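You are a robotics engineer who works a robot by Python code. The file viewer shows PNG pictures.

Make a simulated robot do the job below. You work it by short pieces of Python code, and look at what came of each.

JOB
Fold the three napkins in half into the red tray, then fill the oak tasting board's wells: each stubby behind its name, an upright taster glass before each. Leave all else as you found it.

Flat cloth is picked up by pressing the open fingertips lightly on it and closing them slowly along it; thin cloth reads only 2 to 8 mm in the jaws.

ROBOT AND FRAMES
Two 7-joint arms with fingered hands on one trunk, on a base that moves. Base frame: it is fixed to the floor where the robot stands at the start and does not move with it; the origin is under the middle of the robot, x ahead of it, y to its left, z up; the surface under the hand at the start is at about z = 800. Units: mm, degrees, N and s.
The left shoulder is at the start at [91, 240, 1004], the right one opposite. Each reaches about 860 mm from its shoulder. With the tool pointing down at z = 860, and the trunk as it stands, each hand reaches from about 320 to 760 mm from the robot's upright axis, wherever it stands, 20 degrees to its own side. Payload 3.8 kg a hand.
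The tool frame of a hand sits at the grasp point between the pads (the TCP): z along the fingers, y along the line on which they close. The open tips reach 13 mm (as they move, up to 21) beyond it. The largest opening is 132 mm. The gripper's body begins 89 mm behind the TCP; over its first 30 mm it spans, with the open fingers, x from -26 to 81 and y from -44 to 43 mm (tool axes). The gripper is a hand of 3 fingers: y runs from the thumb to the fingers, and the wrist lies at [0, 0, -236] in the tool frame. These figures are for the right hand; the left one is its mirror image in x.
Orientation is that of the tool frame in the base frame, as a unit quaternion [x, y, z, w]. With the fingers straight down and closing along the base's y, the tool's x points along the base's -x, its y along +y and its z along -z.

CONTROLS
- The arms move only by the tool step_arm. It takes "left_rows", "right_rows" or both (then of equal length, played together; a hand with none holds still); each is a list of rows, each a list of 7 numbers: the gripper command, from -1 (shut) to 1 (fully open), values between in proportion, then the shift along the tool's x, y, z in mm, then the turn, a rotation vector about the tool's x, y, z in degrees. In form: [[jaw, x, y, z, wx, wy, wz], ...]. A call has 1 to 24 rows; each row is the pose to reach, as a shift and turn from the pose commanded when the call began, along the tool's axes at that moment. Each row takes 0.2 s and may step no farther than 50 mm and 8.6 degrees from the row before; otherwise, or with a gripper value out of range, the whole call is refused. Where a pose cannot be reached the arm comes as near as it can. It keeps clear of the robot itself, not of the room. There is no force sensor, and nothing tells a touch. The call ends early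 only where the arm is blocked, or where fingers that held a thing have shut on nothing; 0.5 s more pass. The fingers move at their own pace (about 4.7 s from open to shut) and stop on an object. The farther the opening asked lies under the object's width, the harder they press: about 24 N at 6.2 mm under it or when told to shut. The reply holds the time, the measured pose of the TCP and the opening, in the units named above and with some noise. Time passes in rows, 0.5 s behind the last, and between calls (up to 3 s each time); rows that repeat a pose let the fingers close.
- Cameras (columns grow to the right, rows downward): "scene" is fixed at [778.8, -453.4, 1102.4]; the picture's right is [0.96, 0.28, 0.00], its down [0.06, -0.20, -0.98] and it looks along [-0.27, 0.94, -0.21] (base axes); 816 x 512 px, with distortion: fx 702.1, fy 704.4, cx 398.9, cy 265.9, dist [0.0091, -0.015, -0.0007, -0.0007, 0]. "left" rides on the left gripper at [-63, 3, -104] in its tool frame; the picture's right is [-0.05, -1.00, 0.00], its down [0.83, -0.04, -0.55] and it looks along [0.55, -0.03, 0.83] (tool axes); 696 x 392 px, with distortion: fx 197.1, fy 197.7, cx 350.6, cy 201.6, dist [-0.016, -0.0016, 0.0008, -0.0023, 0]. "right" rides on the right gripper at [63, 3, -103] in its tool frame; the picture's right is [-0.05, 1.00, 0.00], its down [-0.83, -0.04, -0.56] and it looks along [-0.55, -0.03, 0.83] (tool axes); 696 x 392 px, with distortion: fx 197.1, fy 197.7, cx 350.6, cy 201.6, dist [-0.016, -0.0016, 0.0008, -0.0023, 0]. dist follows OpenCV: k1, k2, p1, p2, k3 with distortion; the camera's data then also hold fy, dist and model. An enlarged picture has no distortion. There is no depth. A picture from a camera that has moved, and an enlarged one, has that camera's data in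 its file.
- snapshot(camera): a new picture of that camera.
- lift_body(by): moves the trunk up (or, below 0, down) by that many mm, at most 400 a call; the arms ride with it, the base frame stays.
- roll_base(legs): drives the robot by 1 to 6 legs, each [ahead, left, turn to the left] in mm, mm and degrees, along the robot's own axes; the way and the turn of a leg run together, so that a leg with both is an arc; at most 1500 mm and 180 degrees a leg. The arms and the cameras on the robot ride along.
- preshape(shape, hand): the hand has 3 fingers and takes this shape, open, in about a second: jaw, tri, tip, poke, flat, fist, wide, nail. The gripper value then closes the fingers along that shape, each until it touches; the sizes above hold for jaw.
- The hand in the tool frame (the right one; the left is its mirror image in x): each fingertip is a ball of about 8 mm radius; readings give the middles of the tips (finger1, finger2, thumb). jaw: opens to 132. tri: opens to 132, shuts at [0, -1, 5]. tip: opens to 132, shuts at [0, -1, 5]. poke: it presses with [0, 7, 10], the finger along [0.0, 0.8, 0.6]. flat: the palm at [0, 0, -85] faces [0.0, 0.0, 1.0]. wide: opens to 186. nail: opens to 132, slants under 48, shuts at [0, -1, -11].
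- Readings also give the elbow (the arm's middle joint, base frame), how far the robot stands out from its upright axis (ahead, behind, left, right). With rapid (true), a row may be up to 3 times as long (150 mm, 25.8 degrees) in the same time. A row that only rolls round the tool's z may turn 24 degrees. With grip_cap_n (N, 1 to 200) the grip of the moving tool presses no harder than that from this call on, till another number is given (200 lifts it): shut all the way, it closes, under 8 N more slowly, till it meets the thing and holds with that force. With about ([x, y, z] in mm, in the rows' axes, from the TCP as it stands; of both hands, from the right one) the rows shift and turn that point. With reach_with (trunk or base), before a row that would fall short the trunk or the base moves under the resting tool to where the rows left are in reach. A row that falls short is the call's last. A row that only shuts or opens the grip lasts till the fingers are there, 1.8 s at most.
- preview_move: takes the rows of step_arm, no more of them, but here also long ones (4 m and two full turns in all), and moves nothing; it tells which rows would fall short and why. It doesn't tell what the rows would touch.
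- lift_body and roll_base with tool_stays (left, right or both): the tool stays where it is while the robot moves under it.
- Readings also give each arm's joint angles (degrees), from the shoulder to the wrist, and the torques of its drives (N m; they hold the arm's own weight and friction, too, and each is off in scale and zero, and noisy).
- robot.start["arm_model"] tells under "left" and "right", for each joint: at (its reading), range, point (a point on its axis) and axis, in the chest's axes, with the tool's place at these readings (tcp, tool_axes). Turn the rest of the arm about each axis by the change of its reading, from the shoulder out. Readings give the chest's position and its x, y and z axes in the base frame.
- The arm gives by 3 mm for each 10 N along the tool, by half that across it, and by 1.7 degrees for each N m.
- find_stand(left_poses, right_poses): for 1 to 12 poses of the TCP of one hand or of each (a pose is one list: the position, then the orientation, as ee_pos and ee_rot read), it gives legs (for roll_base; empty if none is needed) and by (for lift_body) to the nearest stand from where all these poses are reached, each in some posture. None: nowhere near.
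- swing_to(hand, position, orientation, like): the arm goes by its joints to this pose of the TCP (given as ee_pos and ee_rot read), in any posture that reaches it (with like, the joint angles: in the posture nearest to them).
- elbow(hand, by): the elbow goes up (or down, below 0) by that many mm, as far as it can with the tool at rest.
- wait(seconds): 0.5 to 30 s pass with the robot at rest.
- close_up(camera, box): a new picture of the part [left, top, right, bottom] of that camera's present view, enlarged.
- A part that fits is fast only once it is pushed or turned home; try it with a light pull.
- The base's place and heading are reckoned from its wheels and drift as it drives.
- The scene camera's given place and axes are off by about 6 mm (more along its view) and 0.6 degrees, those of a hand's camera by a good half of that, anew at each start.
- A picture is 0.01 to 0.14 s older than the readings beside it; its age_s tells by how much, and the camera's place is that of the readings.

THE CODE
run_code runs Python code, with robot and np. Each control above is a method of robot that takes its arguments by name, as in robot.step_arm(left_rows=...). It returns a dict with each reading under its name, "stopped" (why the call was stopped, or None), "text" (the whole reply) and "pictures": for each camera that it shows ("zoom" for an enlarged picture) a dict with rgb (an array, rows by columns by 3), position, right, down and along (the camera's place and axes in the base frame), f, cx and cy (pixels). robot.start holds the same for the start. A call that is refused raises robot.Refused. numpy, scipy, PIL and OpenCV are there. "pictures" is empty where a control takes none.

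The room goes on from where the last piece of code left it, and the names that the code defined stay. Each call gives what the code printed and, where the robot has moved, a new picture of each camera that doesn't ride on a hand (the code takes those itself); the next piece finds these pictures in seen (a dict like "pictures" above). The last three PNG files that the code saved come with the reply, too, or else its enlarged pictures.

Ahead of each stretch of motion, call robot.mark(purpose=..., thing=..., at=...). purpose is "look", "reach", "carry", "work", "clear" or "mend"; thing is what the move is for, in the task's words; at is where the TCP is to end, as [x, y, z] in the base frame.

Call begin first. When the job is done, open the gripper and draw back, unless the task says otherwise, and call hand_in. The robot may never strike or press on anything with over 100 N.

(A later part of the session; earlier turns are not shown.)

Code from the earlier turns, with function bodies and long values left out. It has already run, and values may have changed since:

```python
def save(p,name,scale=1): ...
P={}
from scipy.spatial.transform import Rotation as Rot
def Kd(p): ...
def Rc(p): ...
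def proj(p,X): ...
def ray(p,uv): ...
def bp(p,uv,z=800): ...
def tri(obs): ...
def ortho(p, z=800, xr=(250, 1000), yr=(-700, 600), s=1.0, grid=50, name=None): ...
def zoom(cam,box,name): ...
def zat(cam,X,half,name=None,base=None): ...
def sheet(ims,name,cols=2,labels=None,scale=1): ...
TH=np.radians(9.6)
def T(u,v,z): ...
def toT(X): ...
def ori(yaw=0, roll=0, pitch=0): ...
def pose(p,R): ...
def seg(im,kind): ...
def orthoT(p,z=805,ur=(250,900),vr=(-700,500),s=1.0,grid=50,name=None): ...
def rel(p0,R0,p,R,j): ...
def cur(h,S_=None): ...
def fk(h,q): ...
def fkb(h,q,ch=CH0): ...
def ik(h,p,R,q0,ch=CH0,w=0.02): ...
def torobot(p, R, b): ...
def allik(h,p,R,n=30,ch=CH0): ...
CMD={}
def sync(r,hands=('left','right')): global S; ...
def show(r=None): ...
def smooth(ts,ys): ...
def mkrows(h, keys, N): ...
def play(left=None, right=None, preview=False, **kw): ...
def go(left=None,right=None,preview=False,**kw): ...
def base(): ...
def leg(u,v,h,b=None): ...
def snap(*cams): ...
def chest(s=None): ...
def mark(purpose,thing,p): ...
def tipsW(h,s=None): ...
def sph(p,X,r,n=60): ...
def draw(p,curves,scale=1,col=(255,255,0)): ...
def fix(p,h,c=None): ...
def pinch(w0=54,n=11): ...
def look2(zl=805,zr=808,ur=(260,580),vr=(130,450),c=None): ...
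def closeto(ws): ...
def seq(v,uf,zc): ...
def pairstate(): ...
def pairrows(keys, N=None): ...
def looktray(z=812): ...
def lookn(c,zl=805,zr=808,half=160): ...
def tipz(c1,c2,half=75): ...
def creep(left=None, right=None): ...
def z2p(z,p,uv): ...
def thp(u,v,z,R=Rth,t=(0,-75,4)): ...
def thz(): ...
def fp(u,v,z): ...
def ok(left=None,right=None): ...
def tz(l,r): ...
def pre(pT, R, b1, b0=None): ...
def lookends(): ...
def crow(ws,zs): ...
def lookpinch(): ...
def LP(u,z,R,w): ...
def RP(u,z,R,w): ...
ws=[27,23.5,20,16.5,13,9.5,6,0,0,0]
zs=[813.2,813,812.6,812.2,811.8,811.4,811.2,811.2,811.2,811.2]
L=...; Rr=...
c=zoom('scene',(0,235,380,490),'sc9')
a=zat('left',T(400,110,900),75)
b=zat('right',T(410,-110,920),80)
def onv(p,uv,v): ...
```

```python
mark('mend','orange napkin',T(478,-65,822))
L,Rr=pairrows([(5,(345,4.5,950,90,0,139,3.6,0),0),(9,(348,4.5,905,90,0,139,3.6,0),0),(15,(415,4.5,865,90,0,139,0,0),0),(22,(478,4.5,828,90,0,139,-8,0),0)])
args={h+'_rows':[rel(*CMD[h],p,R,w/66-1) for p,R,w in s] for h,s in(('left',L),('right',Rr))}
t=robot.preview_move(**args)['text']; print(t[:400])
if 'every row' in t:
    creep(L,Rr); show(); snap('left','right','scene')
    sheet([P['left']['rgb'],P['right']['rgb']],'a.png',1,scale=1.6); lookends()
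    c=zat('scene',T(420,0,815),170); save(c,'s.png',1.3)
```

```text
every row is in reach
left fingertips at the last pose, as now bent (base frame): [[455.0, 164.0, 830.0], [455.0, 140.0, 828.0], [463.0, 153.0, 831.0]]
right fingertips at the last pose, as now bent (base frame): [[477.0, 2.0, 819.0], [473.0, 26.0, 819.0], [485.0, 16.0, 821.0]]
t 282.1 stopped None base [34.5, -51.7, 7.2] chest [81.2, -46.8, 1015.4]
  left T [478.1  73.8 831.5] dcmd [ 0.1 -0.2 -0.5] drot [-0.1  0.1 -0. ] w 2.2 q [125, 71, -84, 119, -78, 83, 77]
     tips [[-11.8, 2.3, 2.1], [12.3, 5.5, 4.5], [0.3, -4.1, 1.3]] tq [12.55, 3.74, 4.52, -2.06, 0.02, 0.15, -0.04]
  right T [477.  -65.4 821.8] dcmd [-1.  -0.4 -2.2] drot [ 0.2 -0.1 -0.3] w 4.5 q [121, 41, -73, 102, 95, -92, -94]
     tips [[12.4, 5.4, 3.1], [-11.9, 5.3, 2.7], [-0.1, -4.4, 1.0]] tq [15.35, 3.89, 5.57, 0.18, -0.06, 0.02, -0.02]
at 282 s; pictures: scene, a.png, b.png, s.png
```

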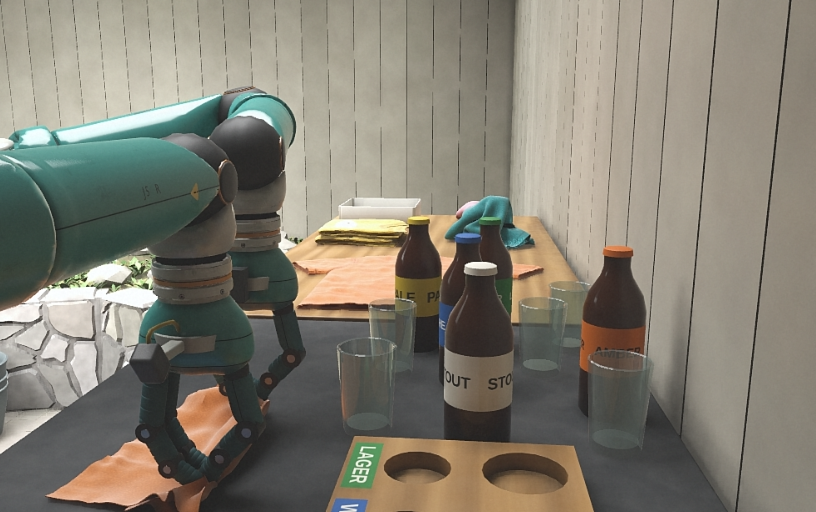

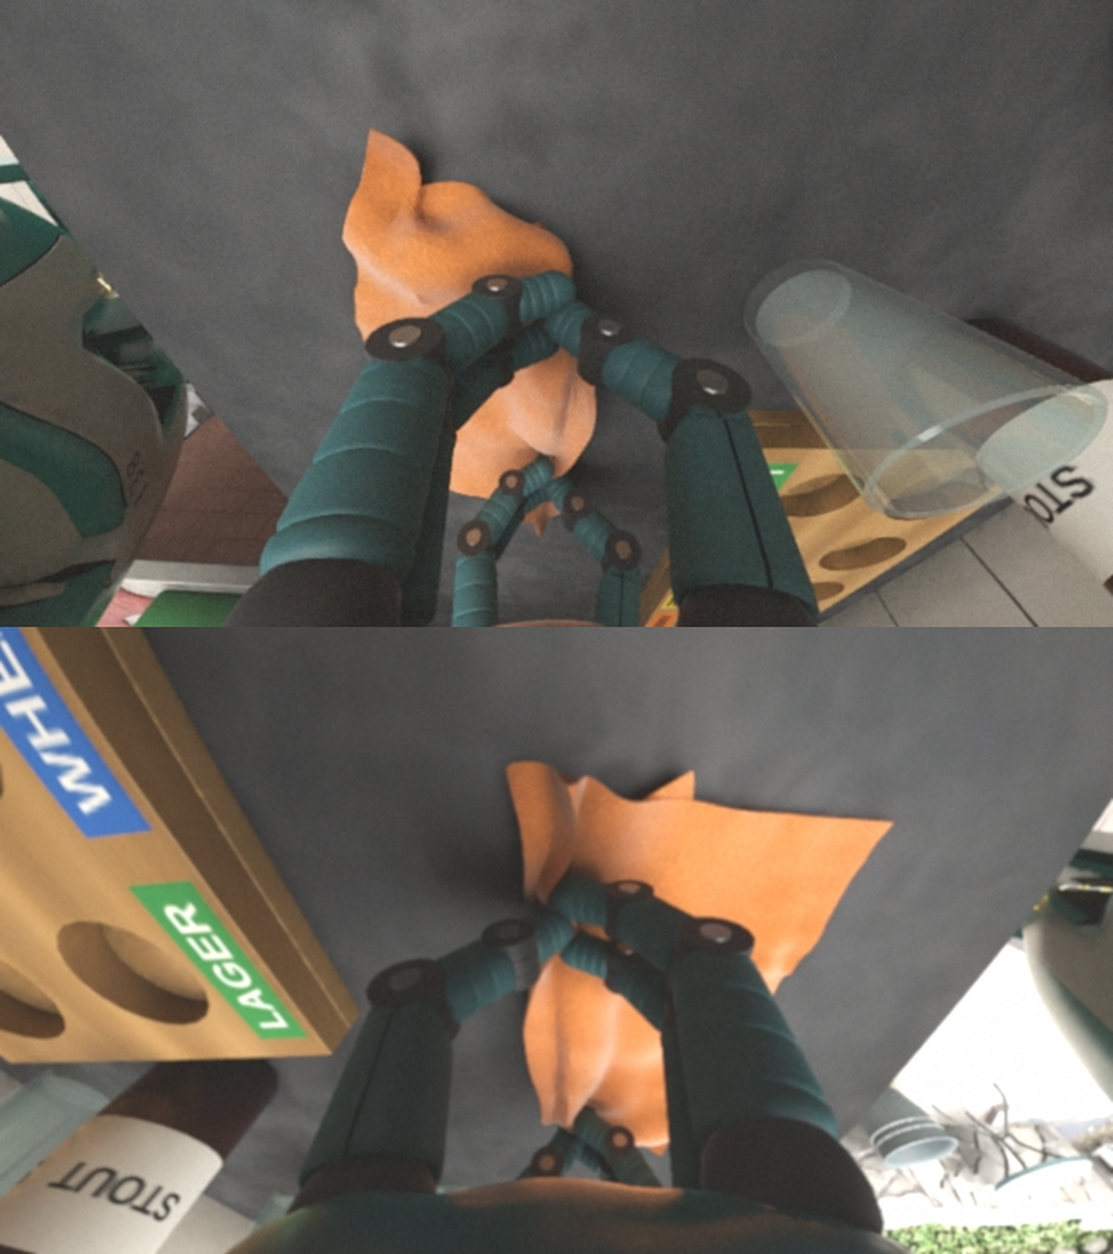

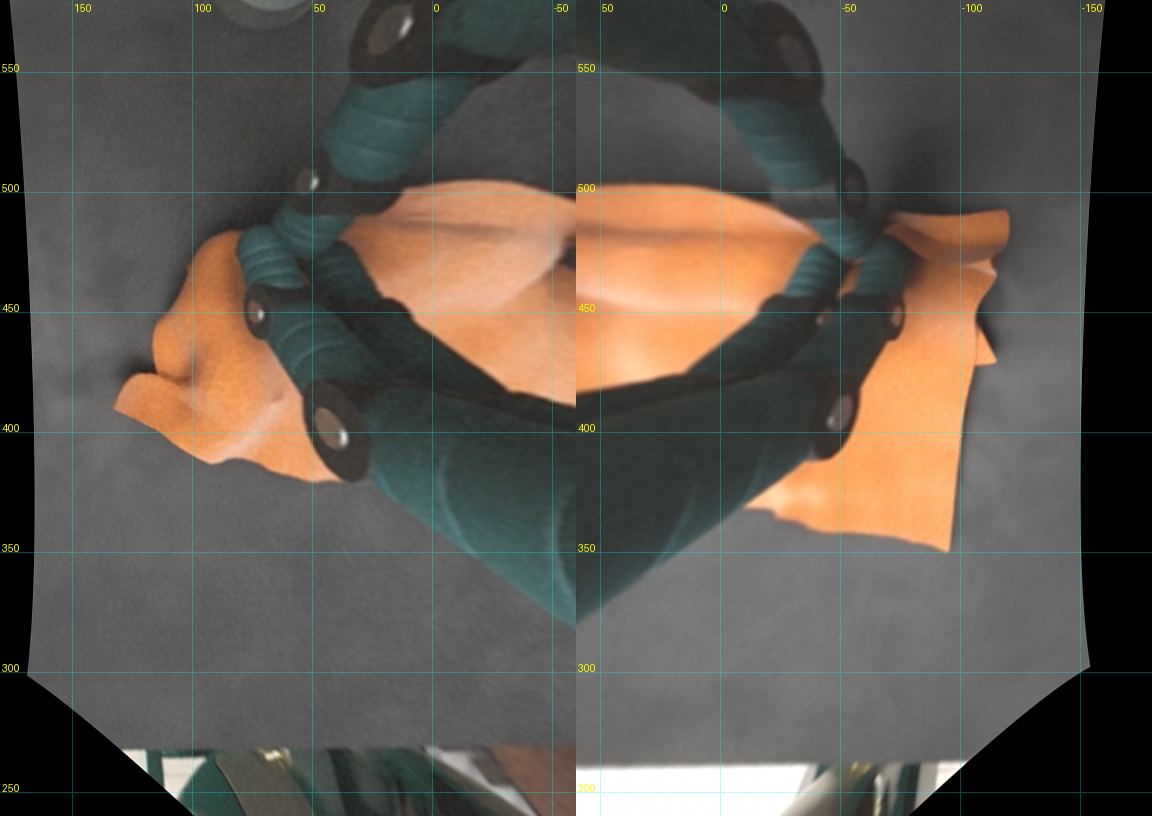

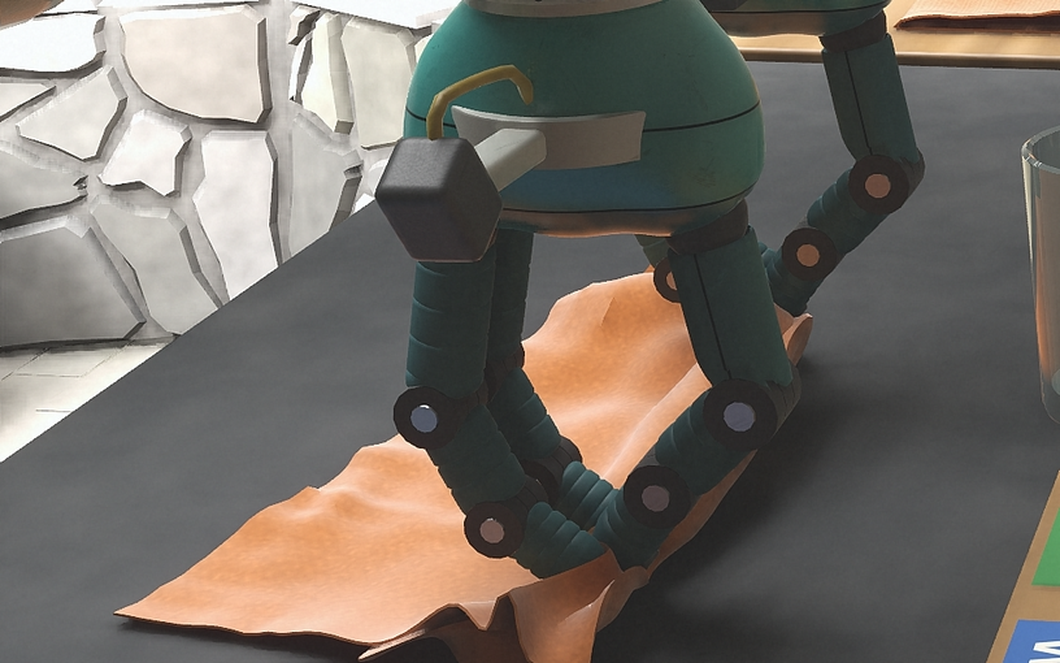

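```python
mark('mend','orange napkin',T(466,-96,845))
kr=[(2,T(477,-65,820),ori(90,0.5),0),(6,T(476,-65,824),ori(90,0.5),17),(9,T(474,-70,843),ori(90,0.5),22),(13,T(466,-96,850),ori(88,0.5),22)]
creep(None,mkrows('right',kr,13)); show(); snap('left','right','scene')
b=zat('right',T(455,-95,812),110); d=zat('left',T(460,-95,812),50); c=zat('scene',T(440,-90,815),100)
sheet([b['rgb'],d['rgb']],'a.png',2); save(c,'s.png',1.3)
sheet([orthoT(fix(P[h],h),z,(330,530),vr,s=4,grid=20) for h,z,vr in (('left',806,(0,160)),('right',811,(-160,0)))],'b.png',2)
```

```text
t 285.2 stopped None base [34.5, -51.7, 7.2] chest [81.1, -47.0, 1014.7]
  left T [477.8  74.  831.4] dcmd [-0.2  0.  -0.6] drot [-0.2 -0.   0.1] w 2.2 q [125, 72, -84, 119, -78, 83, 77]
     tips [[-11.8, 2.3, 2.1], [12.3, 5.5, 4.5], [0.3, -4.1, 1.3]] tq [12.2, 3.47, 4.27, -2.1, -0.11, 0.02, 0.01]
  right T [464.5 -96.5 848.4] dcmd [-1.5 -0.5 -1.6] drot [ 0.2 -0.2 -0.1] w 20.5 q [123, 47, -72, 108, 99, -93, -92]
     tips [[11.7, 19.0, 5.6], [-11.9, 19.2, 4.9], [0.4, -19.6, 3.0]] tq [14.98, 4.14, 5.95, -0.12, 0.06, -0.01, 0.03]
at 285 s; pictures: scene, a.png, s.png, b.png
```

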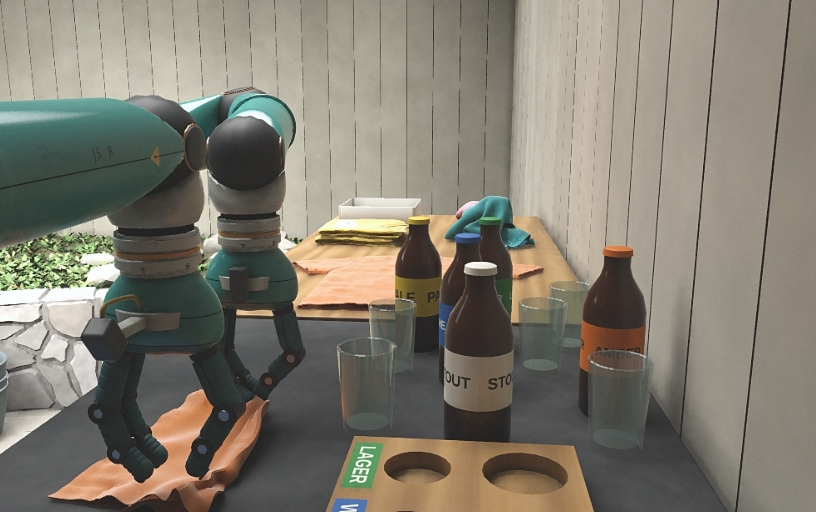

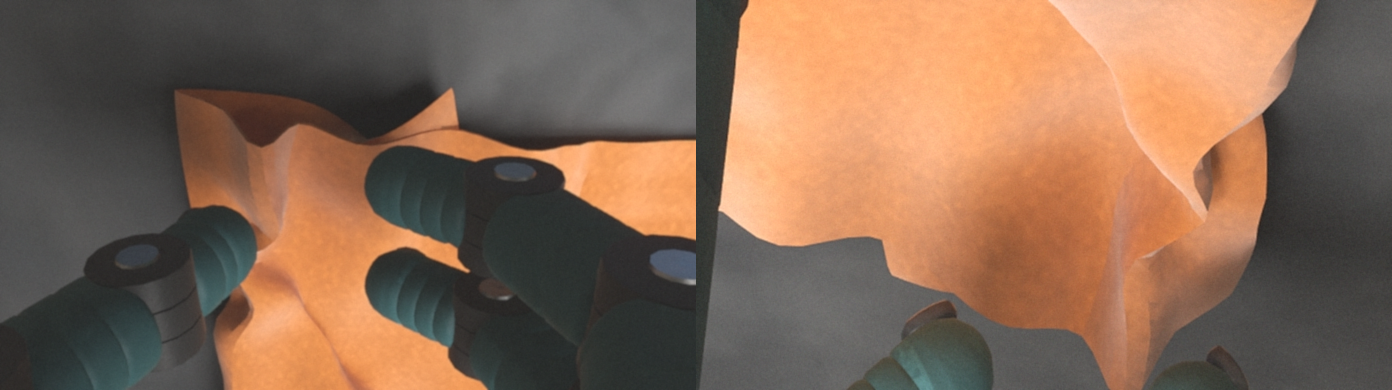

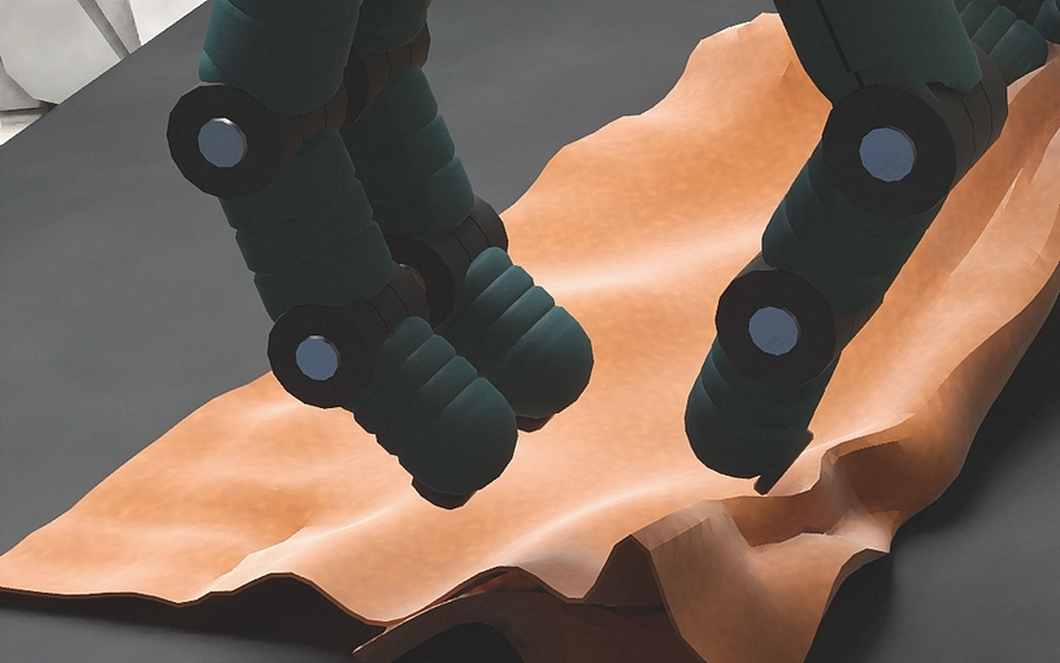

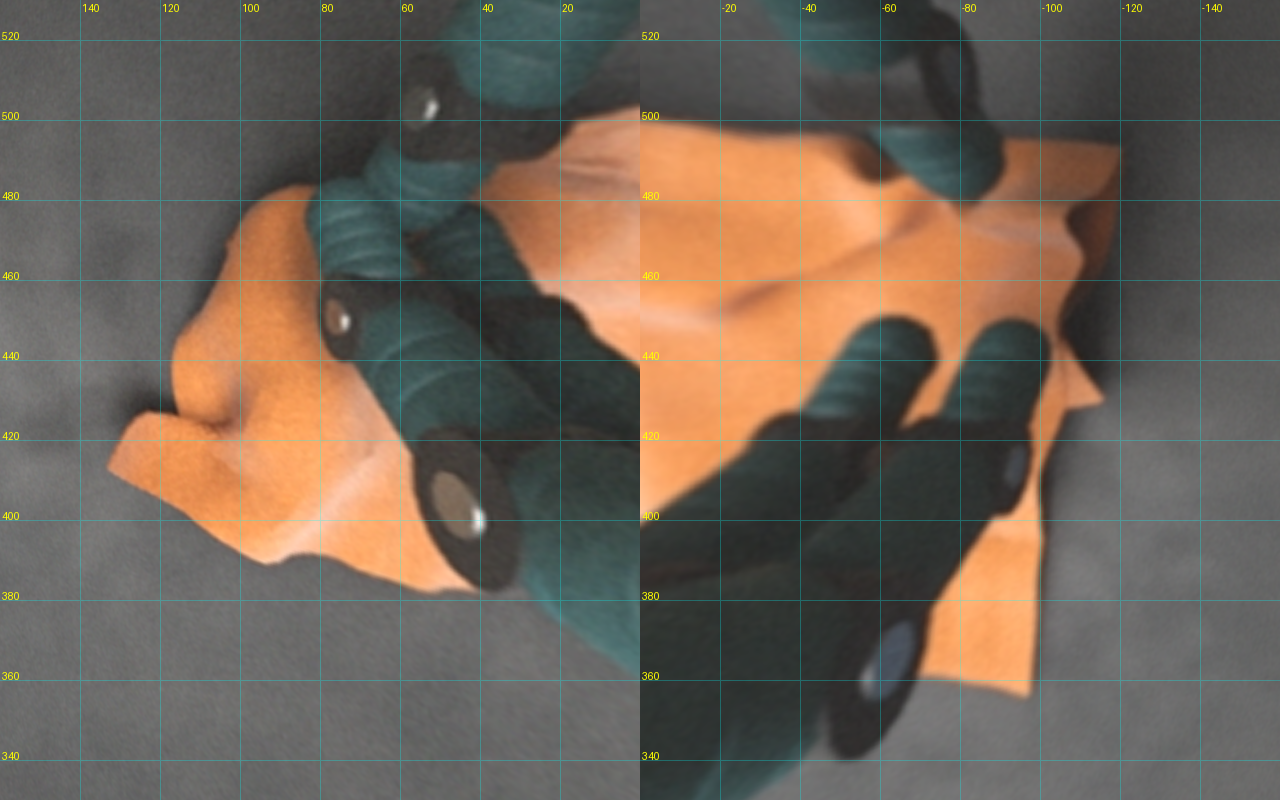

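```python
mark('mend','orange napkin',T(467,-95,828))
Rq=ori(88,0.5)
Rr=mkrows('right',[(5,T(467.5,-95,829),Rq,20)],5)+[(T(467.5,-95,828.5),Rq,w) for w in (16,12,8,4,0,0)]
creep(None,Rr); show(); snap('left','right','scene')
b=zat('right',T(455,-95,812),110); d=zat('left',T(460,-95,812),50); c=zat('scene',T(440,-90,815),100)
sheet([b['rgb'],d['rgb']],'a.png',2); save(c,'s.png',1.3)
```

```text
t 288.3 stopped None base [34.5, -51.7, 7.2] chest [81.1, -46.9, 1014.7]
  left T [477.8  74.  831.4] dcmd [-0.2  0.  -0.6] drot [-0.2 -0.   0.1] w 2.2 q [125, 72, -84, 119, -78, 83, 77]
     tips [[-11.8, 2.3, 2.1], [12.3, 5.5, 4.5], [0.3, -4.1, 1.3]] tq [12.15, 3.31, 4.82, -1.96, -0.04, 0.03, 0.01]
  right T [466.5 -95.4 826.4] dcmd [-1.  -0.4 -2.1] drot [ 0.1 -0.2  0. ] w 2.2 q [120, 47, -73, 108, 96, -92, -92]
     tips [[11.2, 6.4, 4.3], [-11.6, 0.9, 1.7], [-0.2, -1.9, -0.2]] tq [15.37, 4.39, 5.88, 0.23, 0.02, -0.01, 0.04]
at 288 s; pictures: scene, a.png, s.png
```

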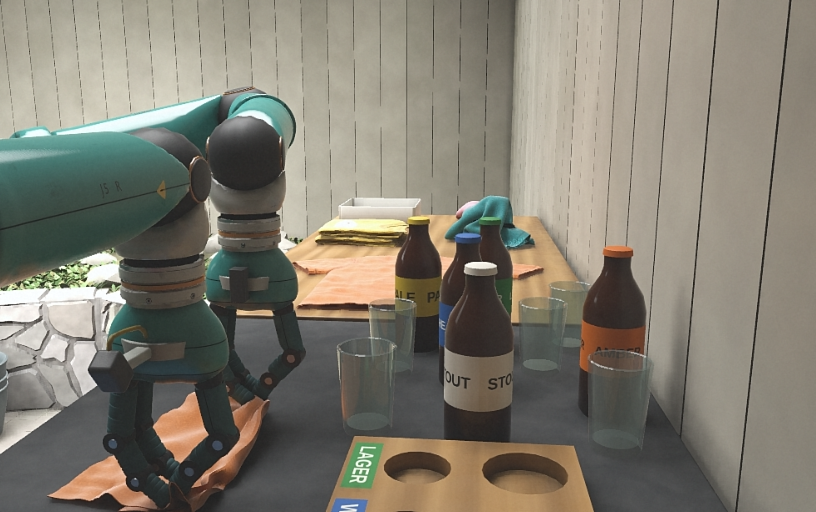

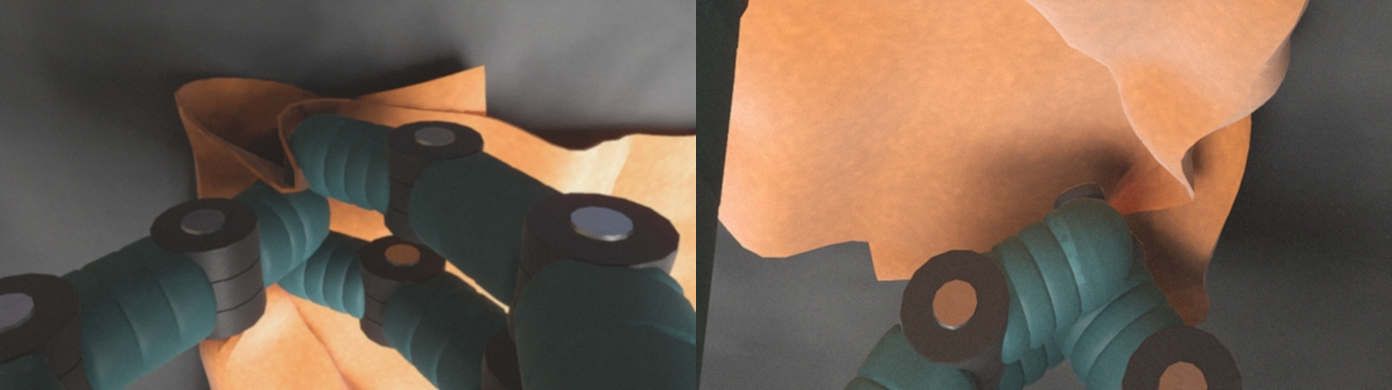

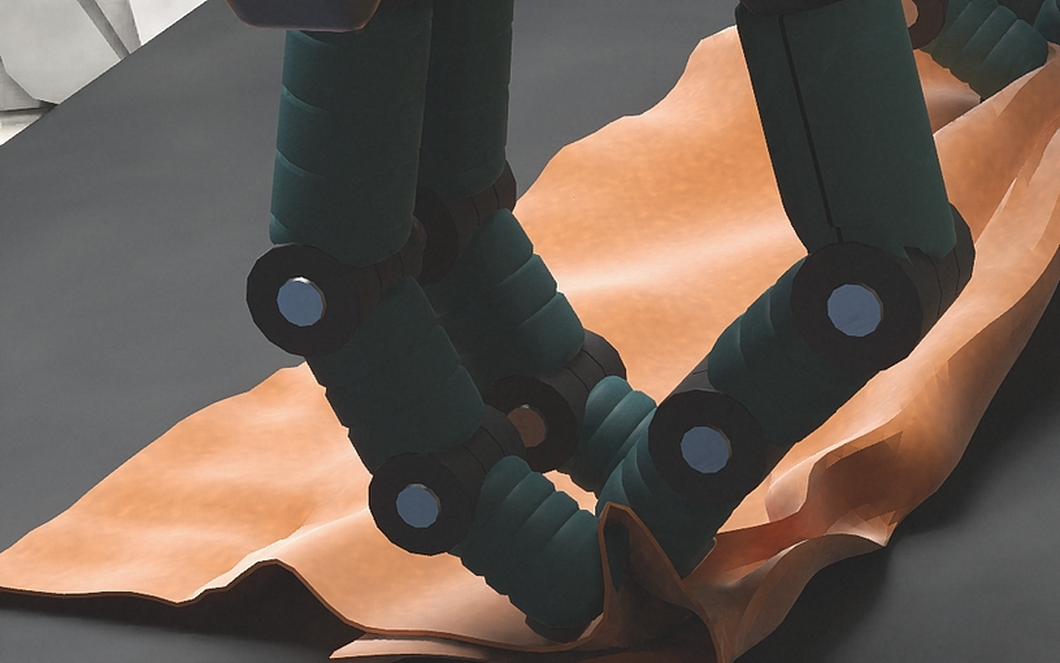

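```python
mark('work','orange napkin',T(405,78,975))
print(pairstate())
L,Rr=pairrows([(4,(470,-10.5,848,89,0,172,3.6,0),0),(10,(445,-10.5,905,90,0,175,3.6,0),0),(17,(405,-10.5,975,90,0,177,3.6,0),0)])
creep(L,Rr); show(); snap('left','right','scene')
sheet([P['left']['rgb'],P['right']['rgb']],'a.png',1,scale=1.6)
c=zat('scene',T(400,0,900),190); save(c,'s.png',1.3)
```

```text
[472.75       -10.5        830.25        86.44477293   0.
 169.32586926  -3.5          3.55522707]
t 292.3 stopped None base [34.5, -51.7, 7.2] chest [81.0, -46.8, 1015.7]
  left T [405.   78.3 972.8] dcmd [ 0.   0.3 -0.4] drot [0.2 0.  0.2] w 2.2 q [141, 77, -74, 124, -58, 97, 84]
     tips [[-11.8, 2.3, 2.1], [12.3, 5.5, 4.5], [0.3, -4.1, 1.3]] tq [10.24, 0.35, 3.55, -3.84, 0.03, 0.01, 0.06]
  right T [404.  -99.5 975.2] dcmd [-1.  -0.5 -1.6] drot [-0.2 -0.1 -0. ] w 0.0 q [135, 50, -63, 111, 115, -102, -86]
     tips [[11.2, 6.4, 4.3], [-11.6, 0.9, 1.7], [0.5, -2.2, 0.7]] tq [14.24, 3.18, 5.22, -1.71, 0.06, -0.1, 0.0]
at 293 s; pictures: scene, a.png, s.png
```

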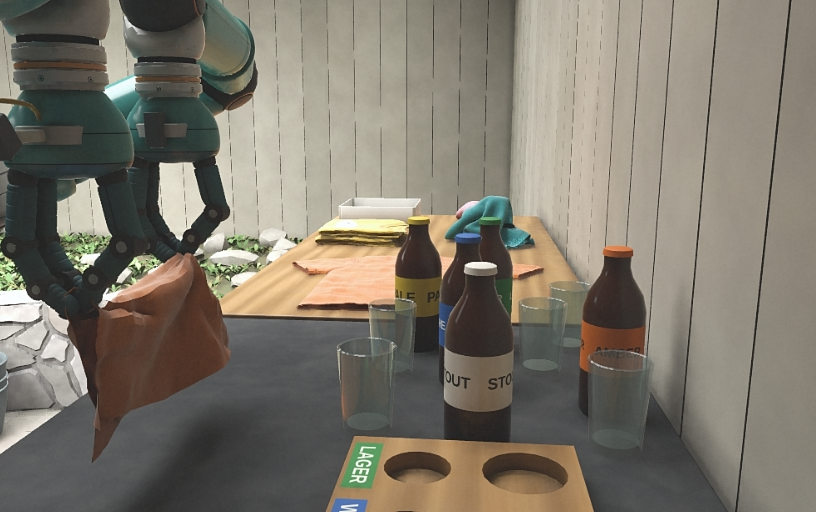

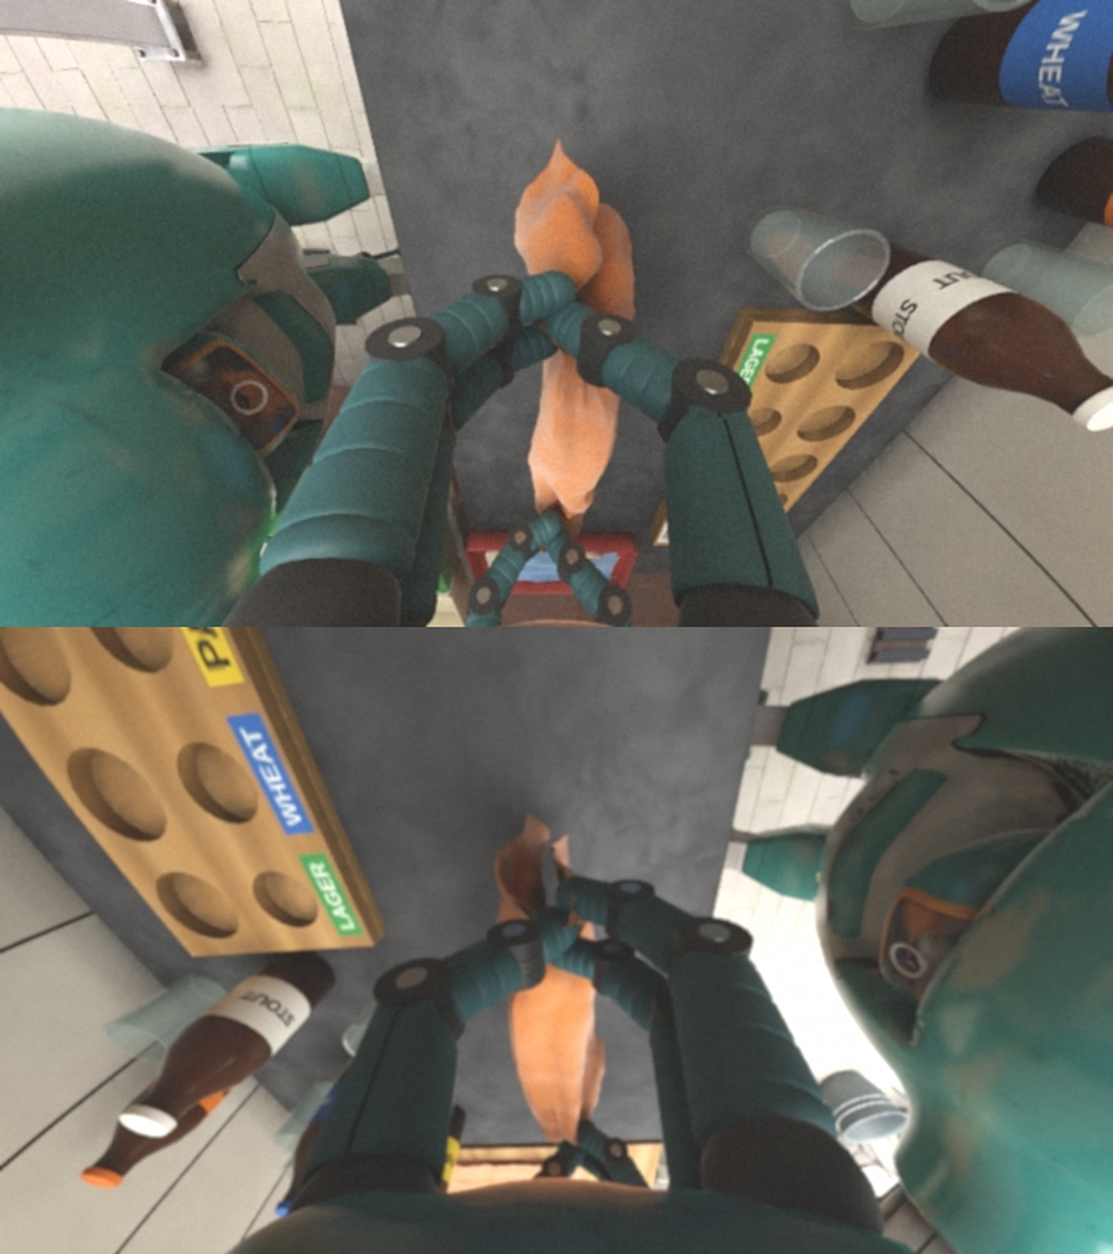

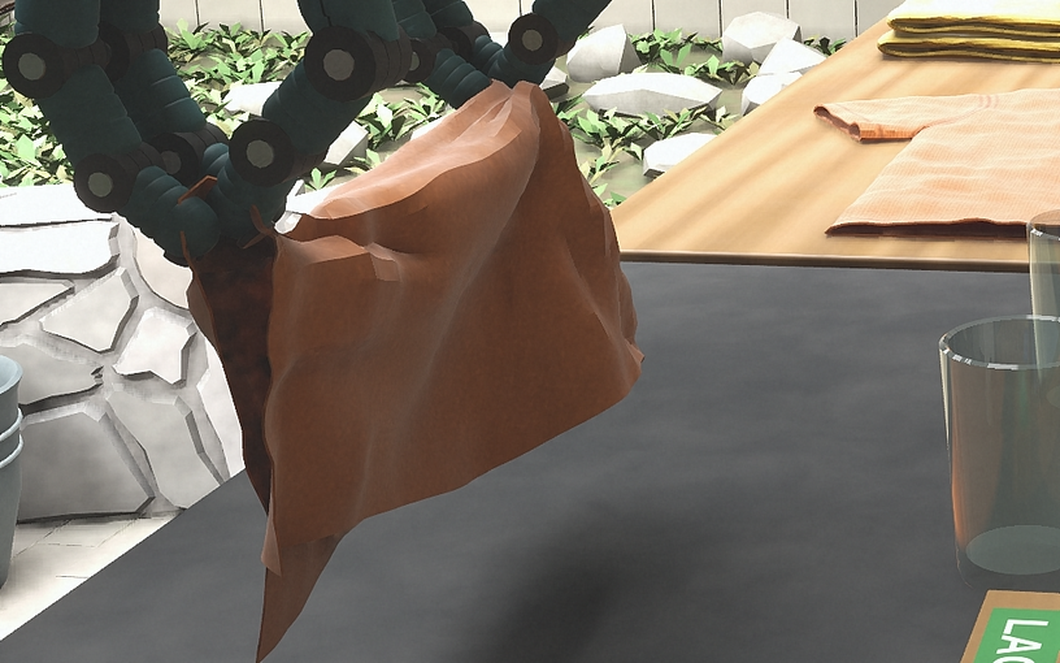

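```python
b=zat('right',T(405,-110,880),50); a=zat('left',T(405,115,880),60); c=zoom('scene',(40,380,200,480),'sc10'); d=zoom('scene',(150,250,310,380),'sc11')
sheet([b['rgb'],a['rgb'],c['rgb'],d['rgb']],'a.png',2)
```

```text
sc10 (510, 816, 3) {'position': array([ 778.8, -453.4, 1102.4]), 'right': array([0.96, 0.28, 0.  ]), 'down': array([ 0.059, -0.203, -0.978]), 'along': array([-0.273,  0.938, -0.211]), 'f': np.float64(3591.0), 'cx': np.float64(1831.5), 'cy': np.float64(-581.1), 'age_s': np.float64(0.022)}
sc11 (510, 816, 3) {'position': array([ 778.8, -453.4, 1102.4]), 'right': array([0.96, 0.28, 0.  ]), 'down': array([ 0.059, -0.203, -0.978]), 'along': array([-0.273,  0.938, -0.211]), 'f': np.float64(2763.7), 'cx': np.float64(1071.9), 'cy': np.float64(62.4), 'age_s': np.float64(0.022)}
at 293 s; pictures: sc10.png, sc11.png, a.png
```

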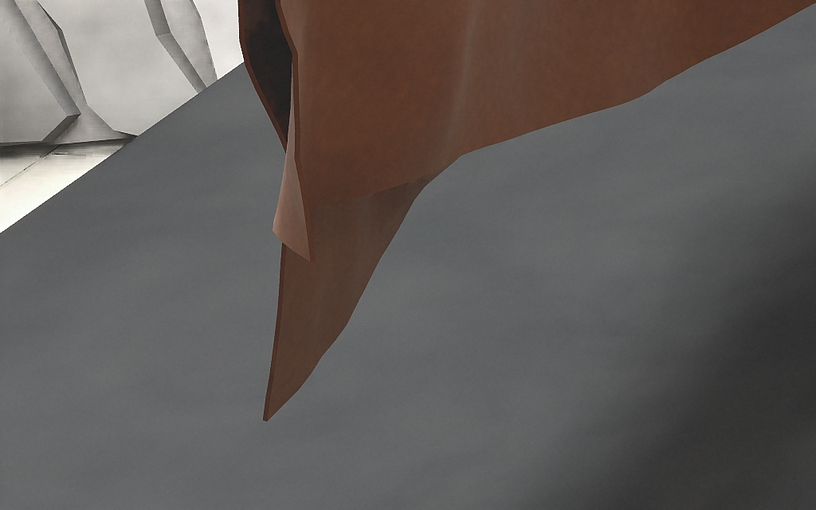

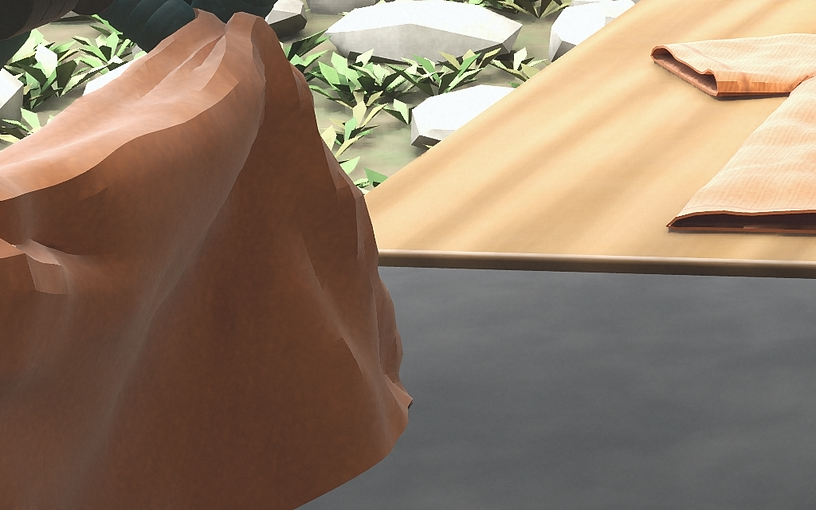

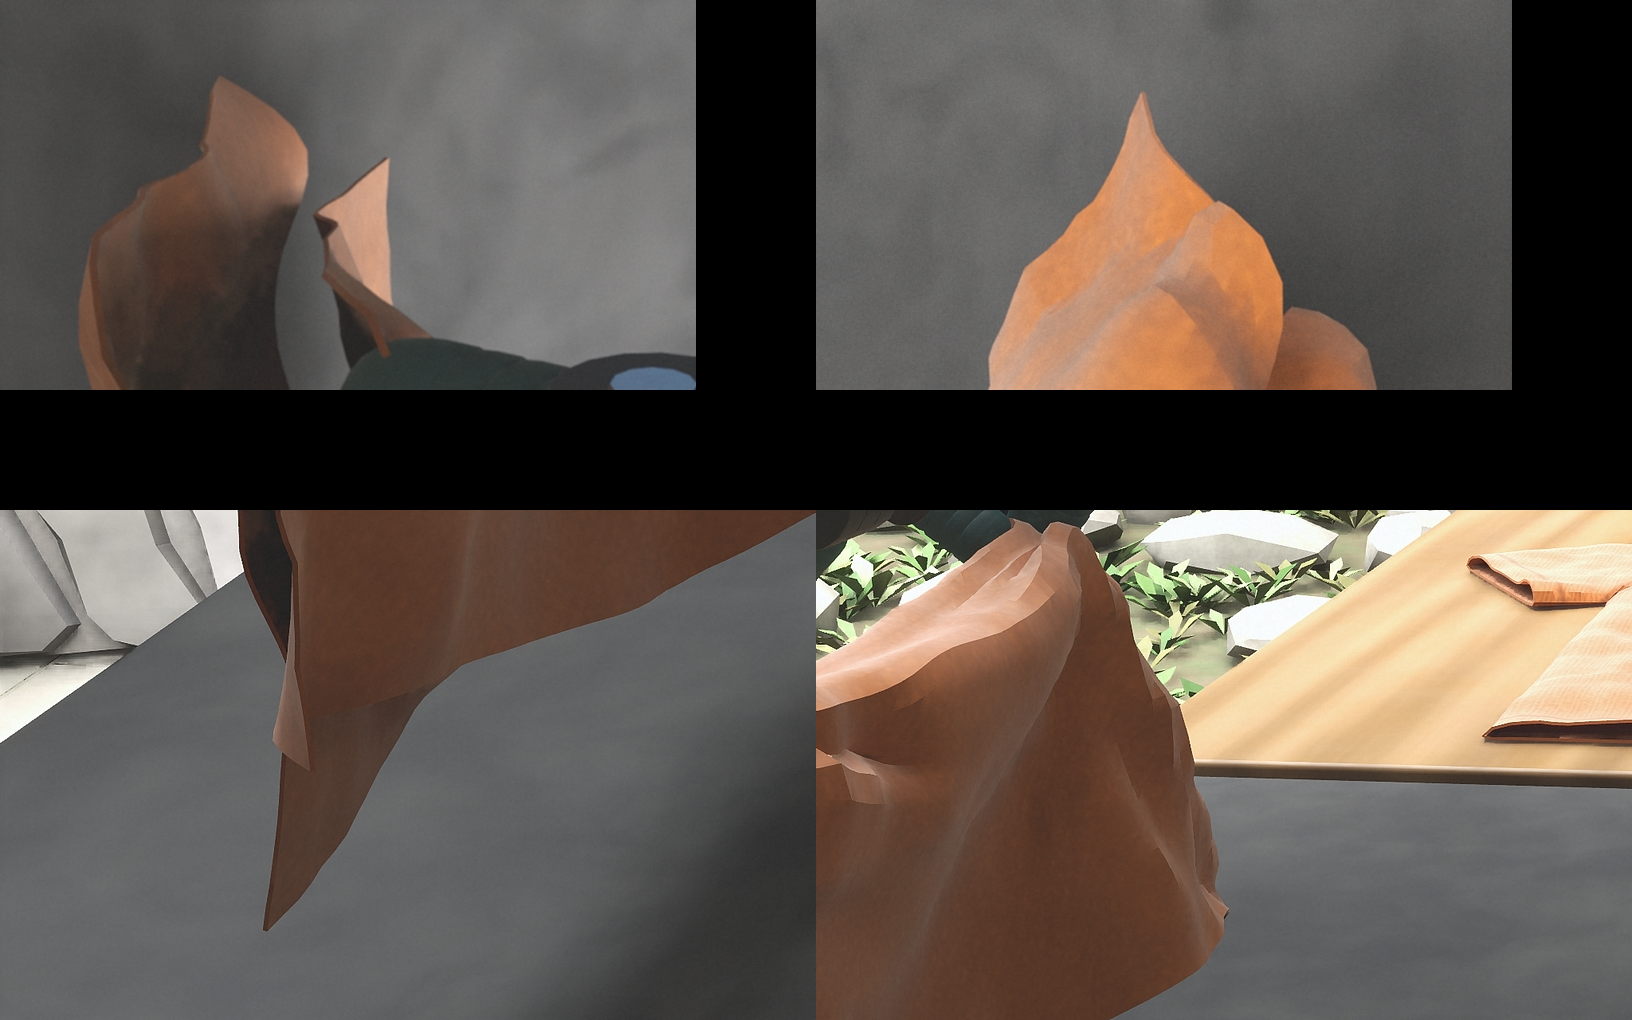

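```python
B=fix(P['right'],'right'); A=fix(P['left'],'left')
for nm,rb,sc in [('near-right',(387,157),(266,420)),('far-right',(220,76),(310,261))]:
    X,res=tri([(B,z2p(b,P['right'],rb)),(c,sc)]); print(nm,np.round(toT(X)),np.round(res,1))
q=z2p(a,P['left'],(1143-816,92)); print('left near corner',[np.round(toT(np.ravel(bp(A,q,z)))).tolist() for z in (840,860,880,900)])
print('far-left',[np.round(onv(d,(412,402),v)).tolist() for v in (90,105,120)])
```

```text
near-right [ 397. -102.  837.] [1.4 1.4]
far-right [ 421. -124.  875.] [2. 2.]
left near corner [[403.0, 131.0, 840.0], [403.0, 132.0, 860.0], [403.0, 133.0, 880.0], [403.0, 134.0, 900.0]]
far-left [[440.0, 90.0, 862.0], [434.0, 105.0, 856.0], [429.0, 120.0, 851.0]]
at 293 s; pictures: none, as the robot has not moved
```

```python
mark('carry','orange napkin',T(489,-550,838))
L,Rr=pairrows([(9,(455,22,1028,80,0,179,3.6,0),0)])
def okrows(L,Rr):
    idx=range(len(L)) if len(L)<=24 else [int(round(i)) for i in np.linspace(0,len(L)-1,24)]
    args={h+'_rows':[rel(*CMD[h],s[i][0],s[i][1],s[i][2]/66-1) for i in idx] for h,s in(('left',L),('right',Rr))}
    t=robot.preview_move(**args)['text']; g='every row is in reach' in t
    if not g: print(t)
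    return g
if okrows(L,Rr):
    creep(L,Rr); ps0=pairstate()
    r=robot.roll_base(legs=[leg(37,-57,-60)]); print(r['stopped']); sync(r); show(); print(base(),pairstate())
    looktray(814)
```

```text
None
t 298.6 stopped None base [40.2, -54.8, -50.0] chest [73.8, -92.8, 1015.2]
  left T [ 416.3 -345.9 1026. ] dcmd [0. 0. 0.] drot [0. 0. 0.] w 0.0 q [141, 76, -71, 107, -60, 107, 60]
     tips [[-11.4, -3.2, 0.5], [11.3, 6.5, 4.4], [0.6, -1.2, 0.0]] tq [10.91, 1.78, 4.08, -3.42, -0.08, 0.06, 0.02]
  right T [ 250.4 -414.5 1028.1] dcmd [0. 0. 0.] drot [0. 0. 0.] w 0.0 q [144, 44, -67, 94, 118, -105, -84]
     tips [[11.2, 6.4, 4.3], [-11.6, 0.9, 1.7], [-0.6, -1.9, 0.1]] tq [14.71, 3.9, 5.16, -1.64, 0.03, -0.1, 0.03]
[ 30.49811337 -60.73668645 -59.6       ] [ 3.33318824e+02 -3.80160922e+02  1.02705000e+03  2.24696730e+01
 -2.84256722e-01  1.79489554e+02  2.10000000e+00  5.61099270e-01]
at 300 s; pictures: scene, a.png, b.png
```

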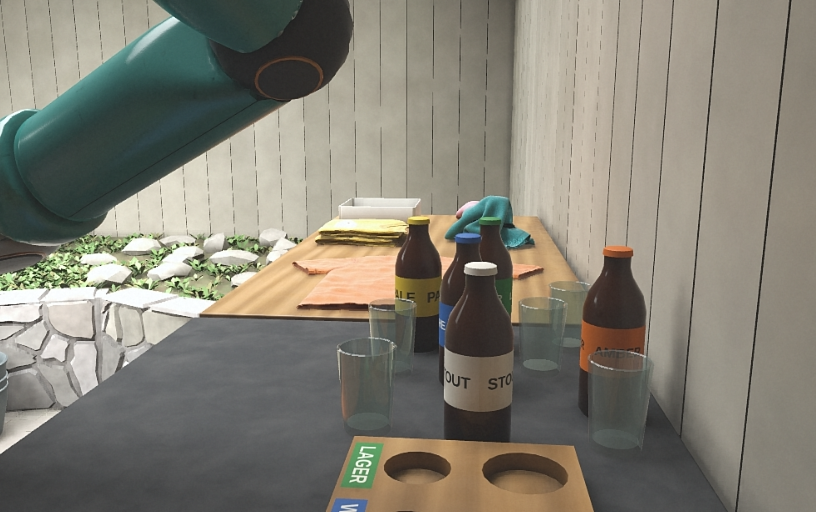

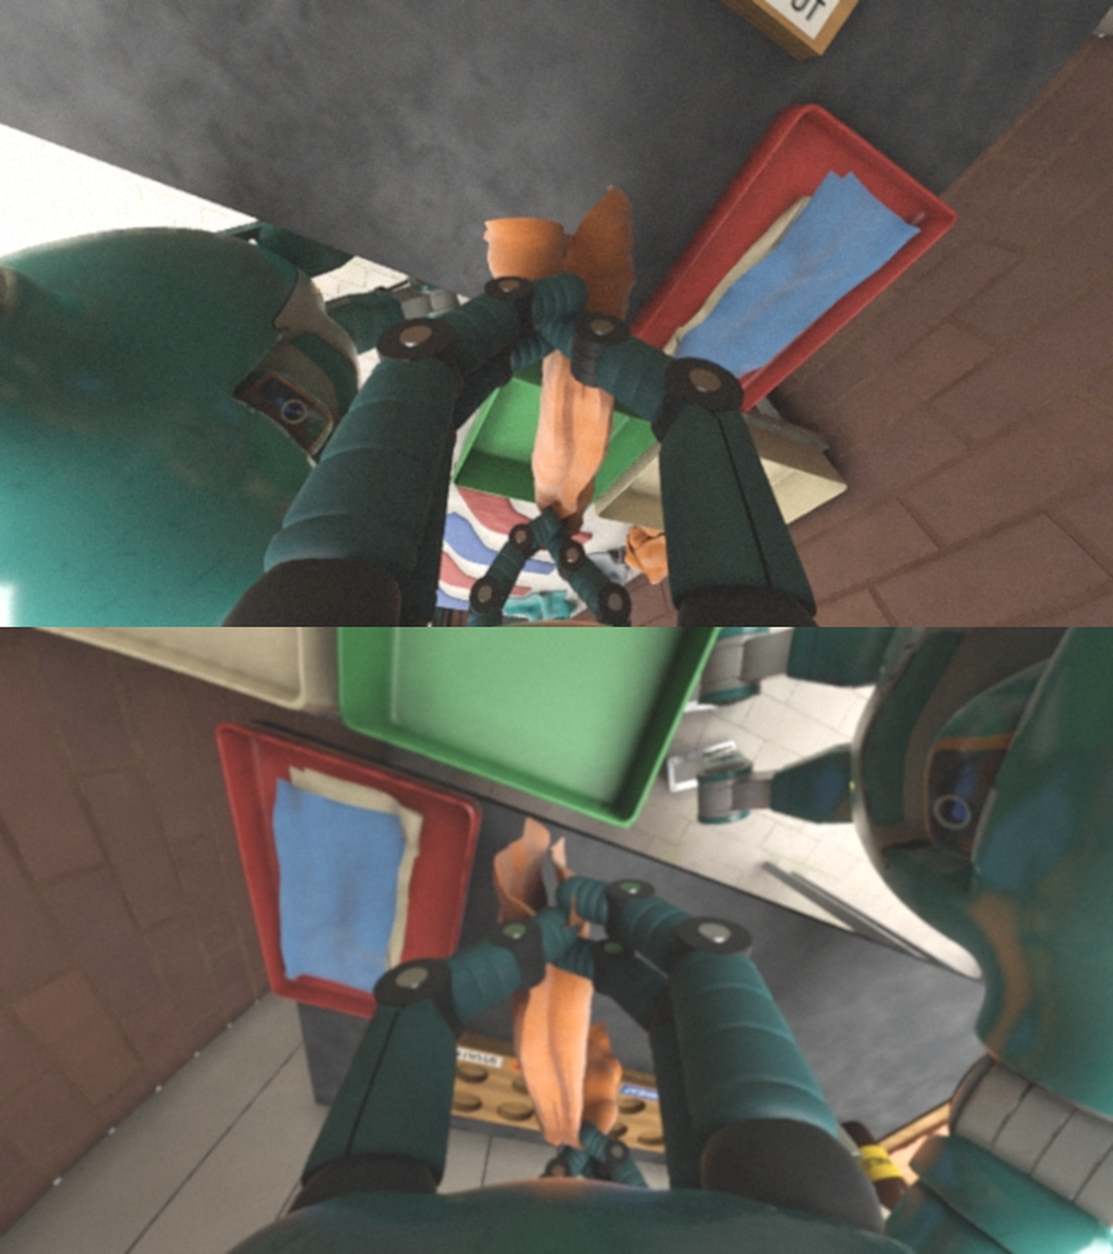

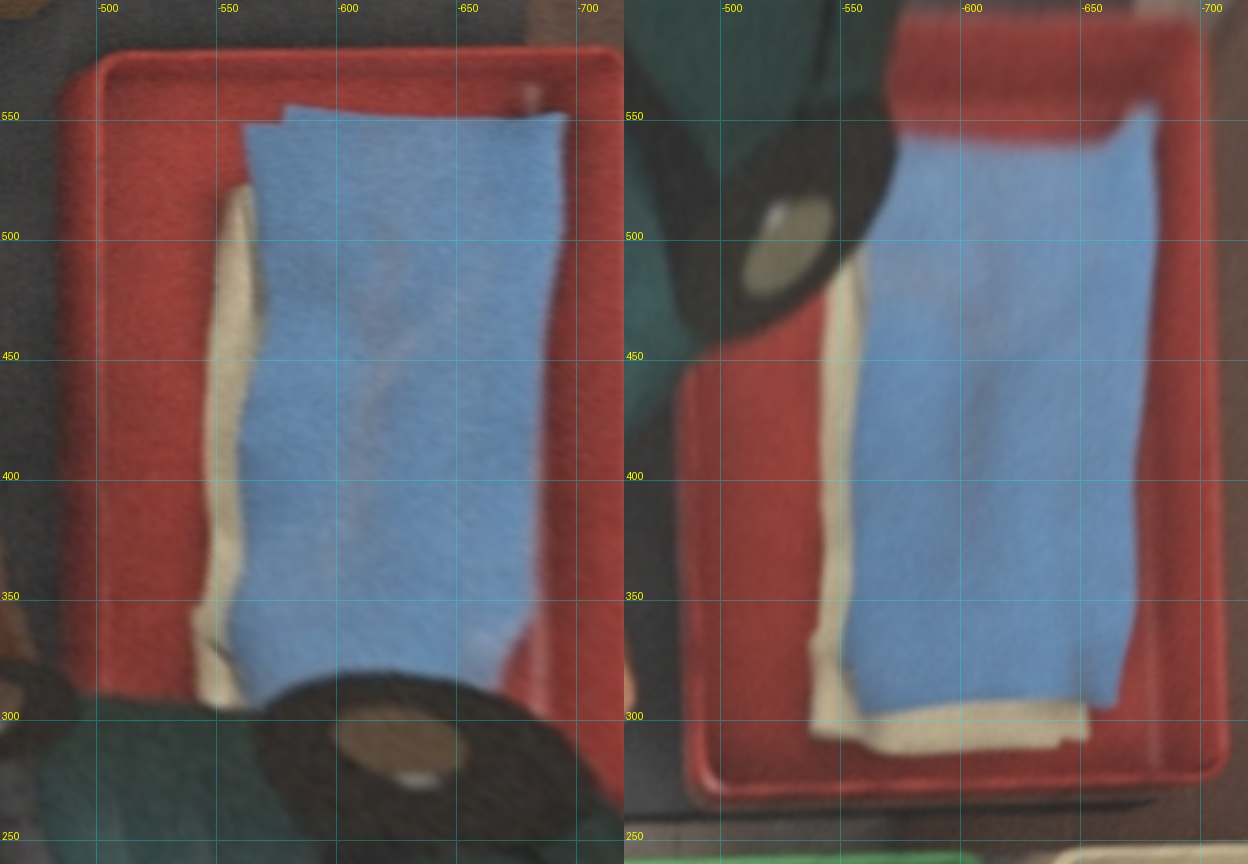

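```python
a=zoom('left',(270,90,430,240),'ol1'); b=zoom('right',(290,200,420,345),'or1')
sheet([a['rgb'],b['rgb']],'a.png',1,scale=1.7)
```

```text
ol1 (390, 696, 3) {'position': array([ 519.1, -234.8, 1130.8]), 'right': array([ 0.582, -0.813,  0.006]), 'down': array([-0.679, -0.481,  0.555]), 'along': array([-0.448, -0.327, -0.832]), 'f': np.float64(508.3), 'cx': np.float64(348.5), 'cy': np.float64(290.4), 'age_s': np.float64(0.026)}
or1 (390, 696, 3) {'position': array([ 260.3, -397.8, 1132. ]), 'right': array([-0.494,  0.87 , -0.003]), 'down': array([0.724, 0.413, 0.553]), 'along': array([ 0.483,  0.271, -0.833]), 'f': np.float64(525.2), 'cx': np.float64(334.9), 'cy': np.float64(4.1), 'age_s': np.float64(0.033)}
at 300 s; pictures: ol1.png, or1.png, a.png
```

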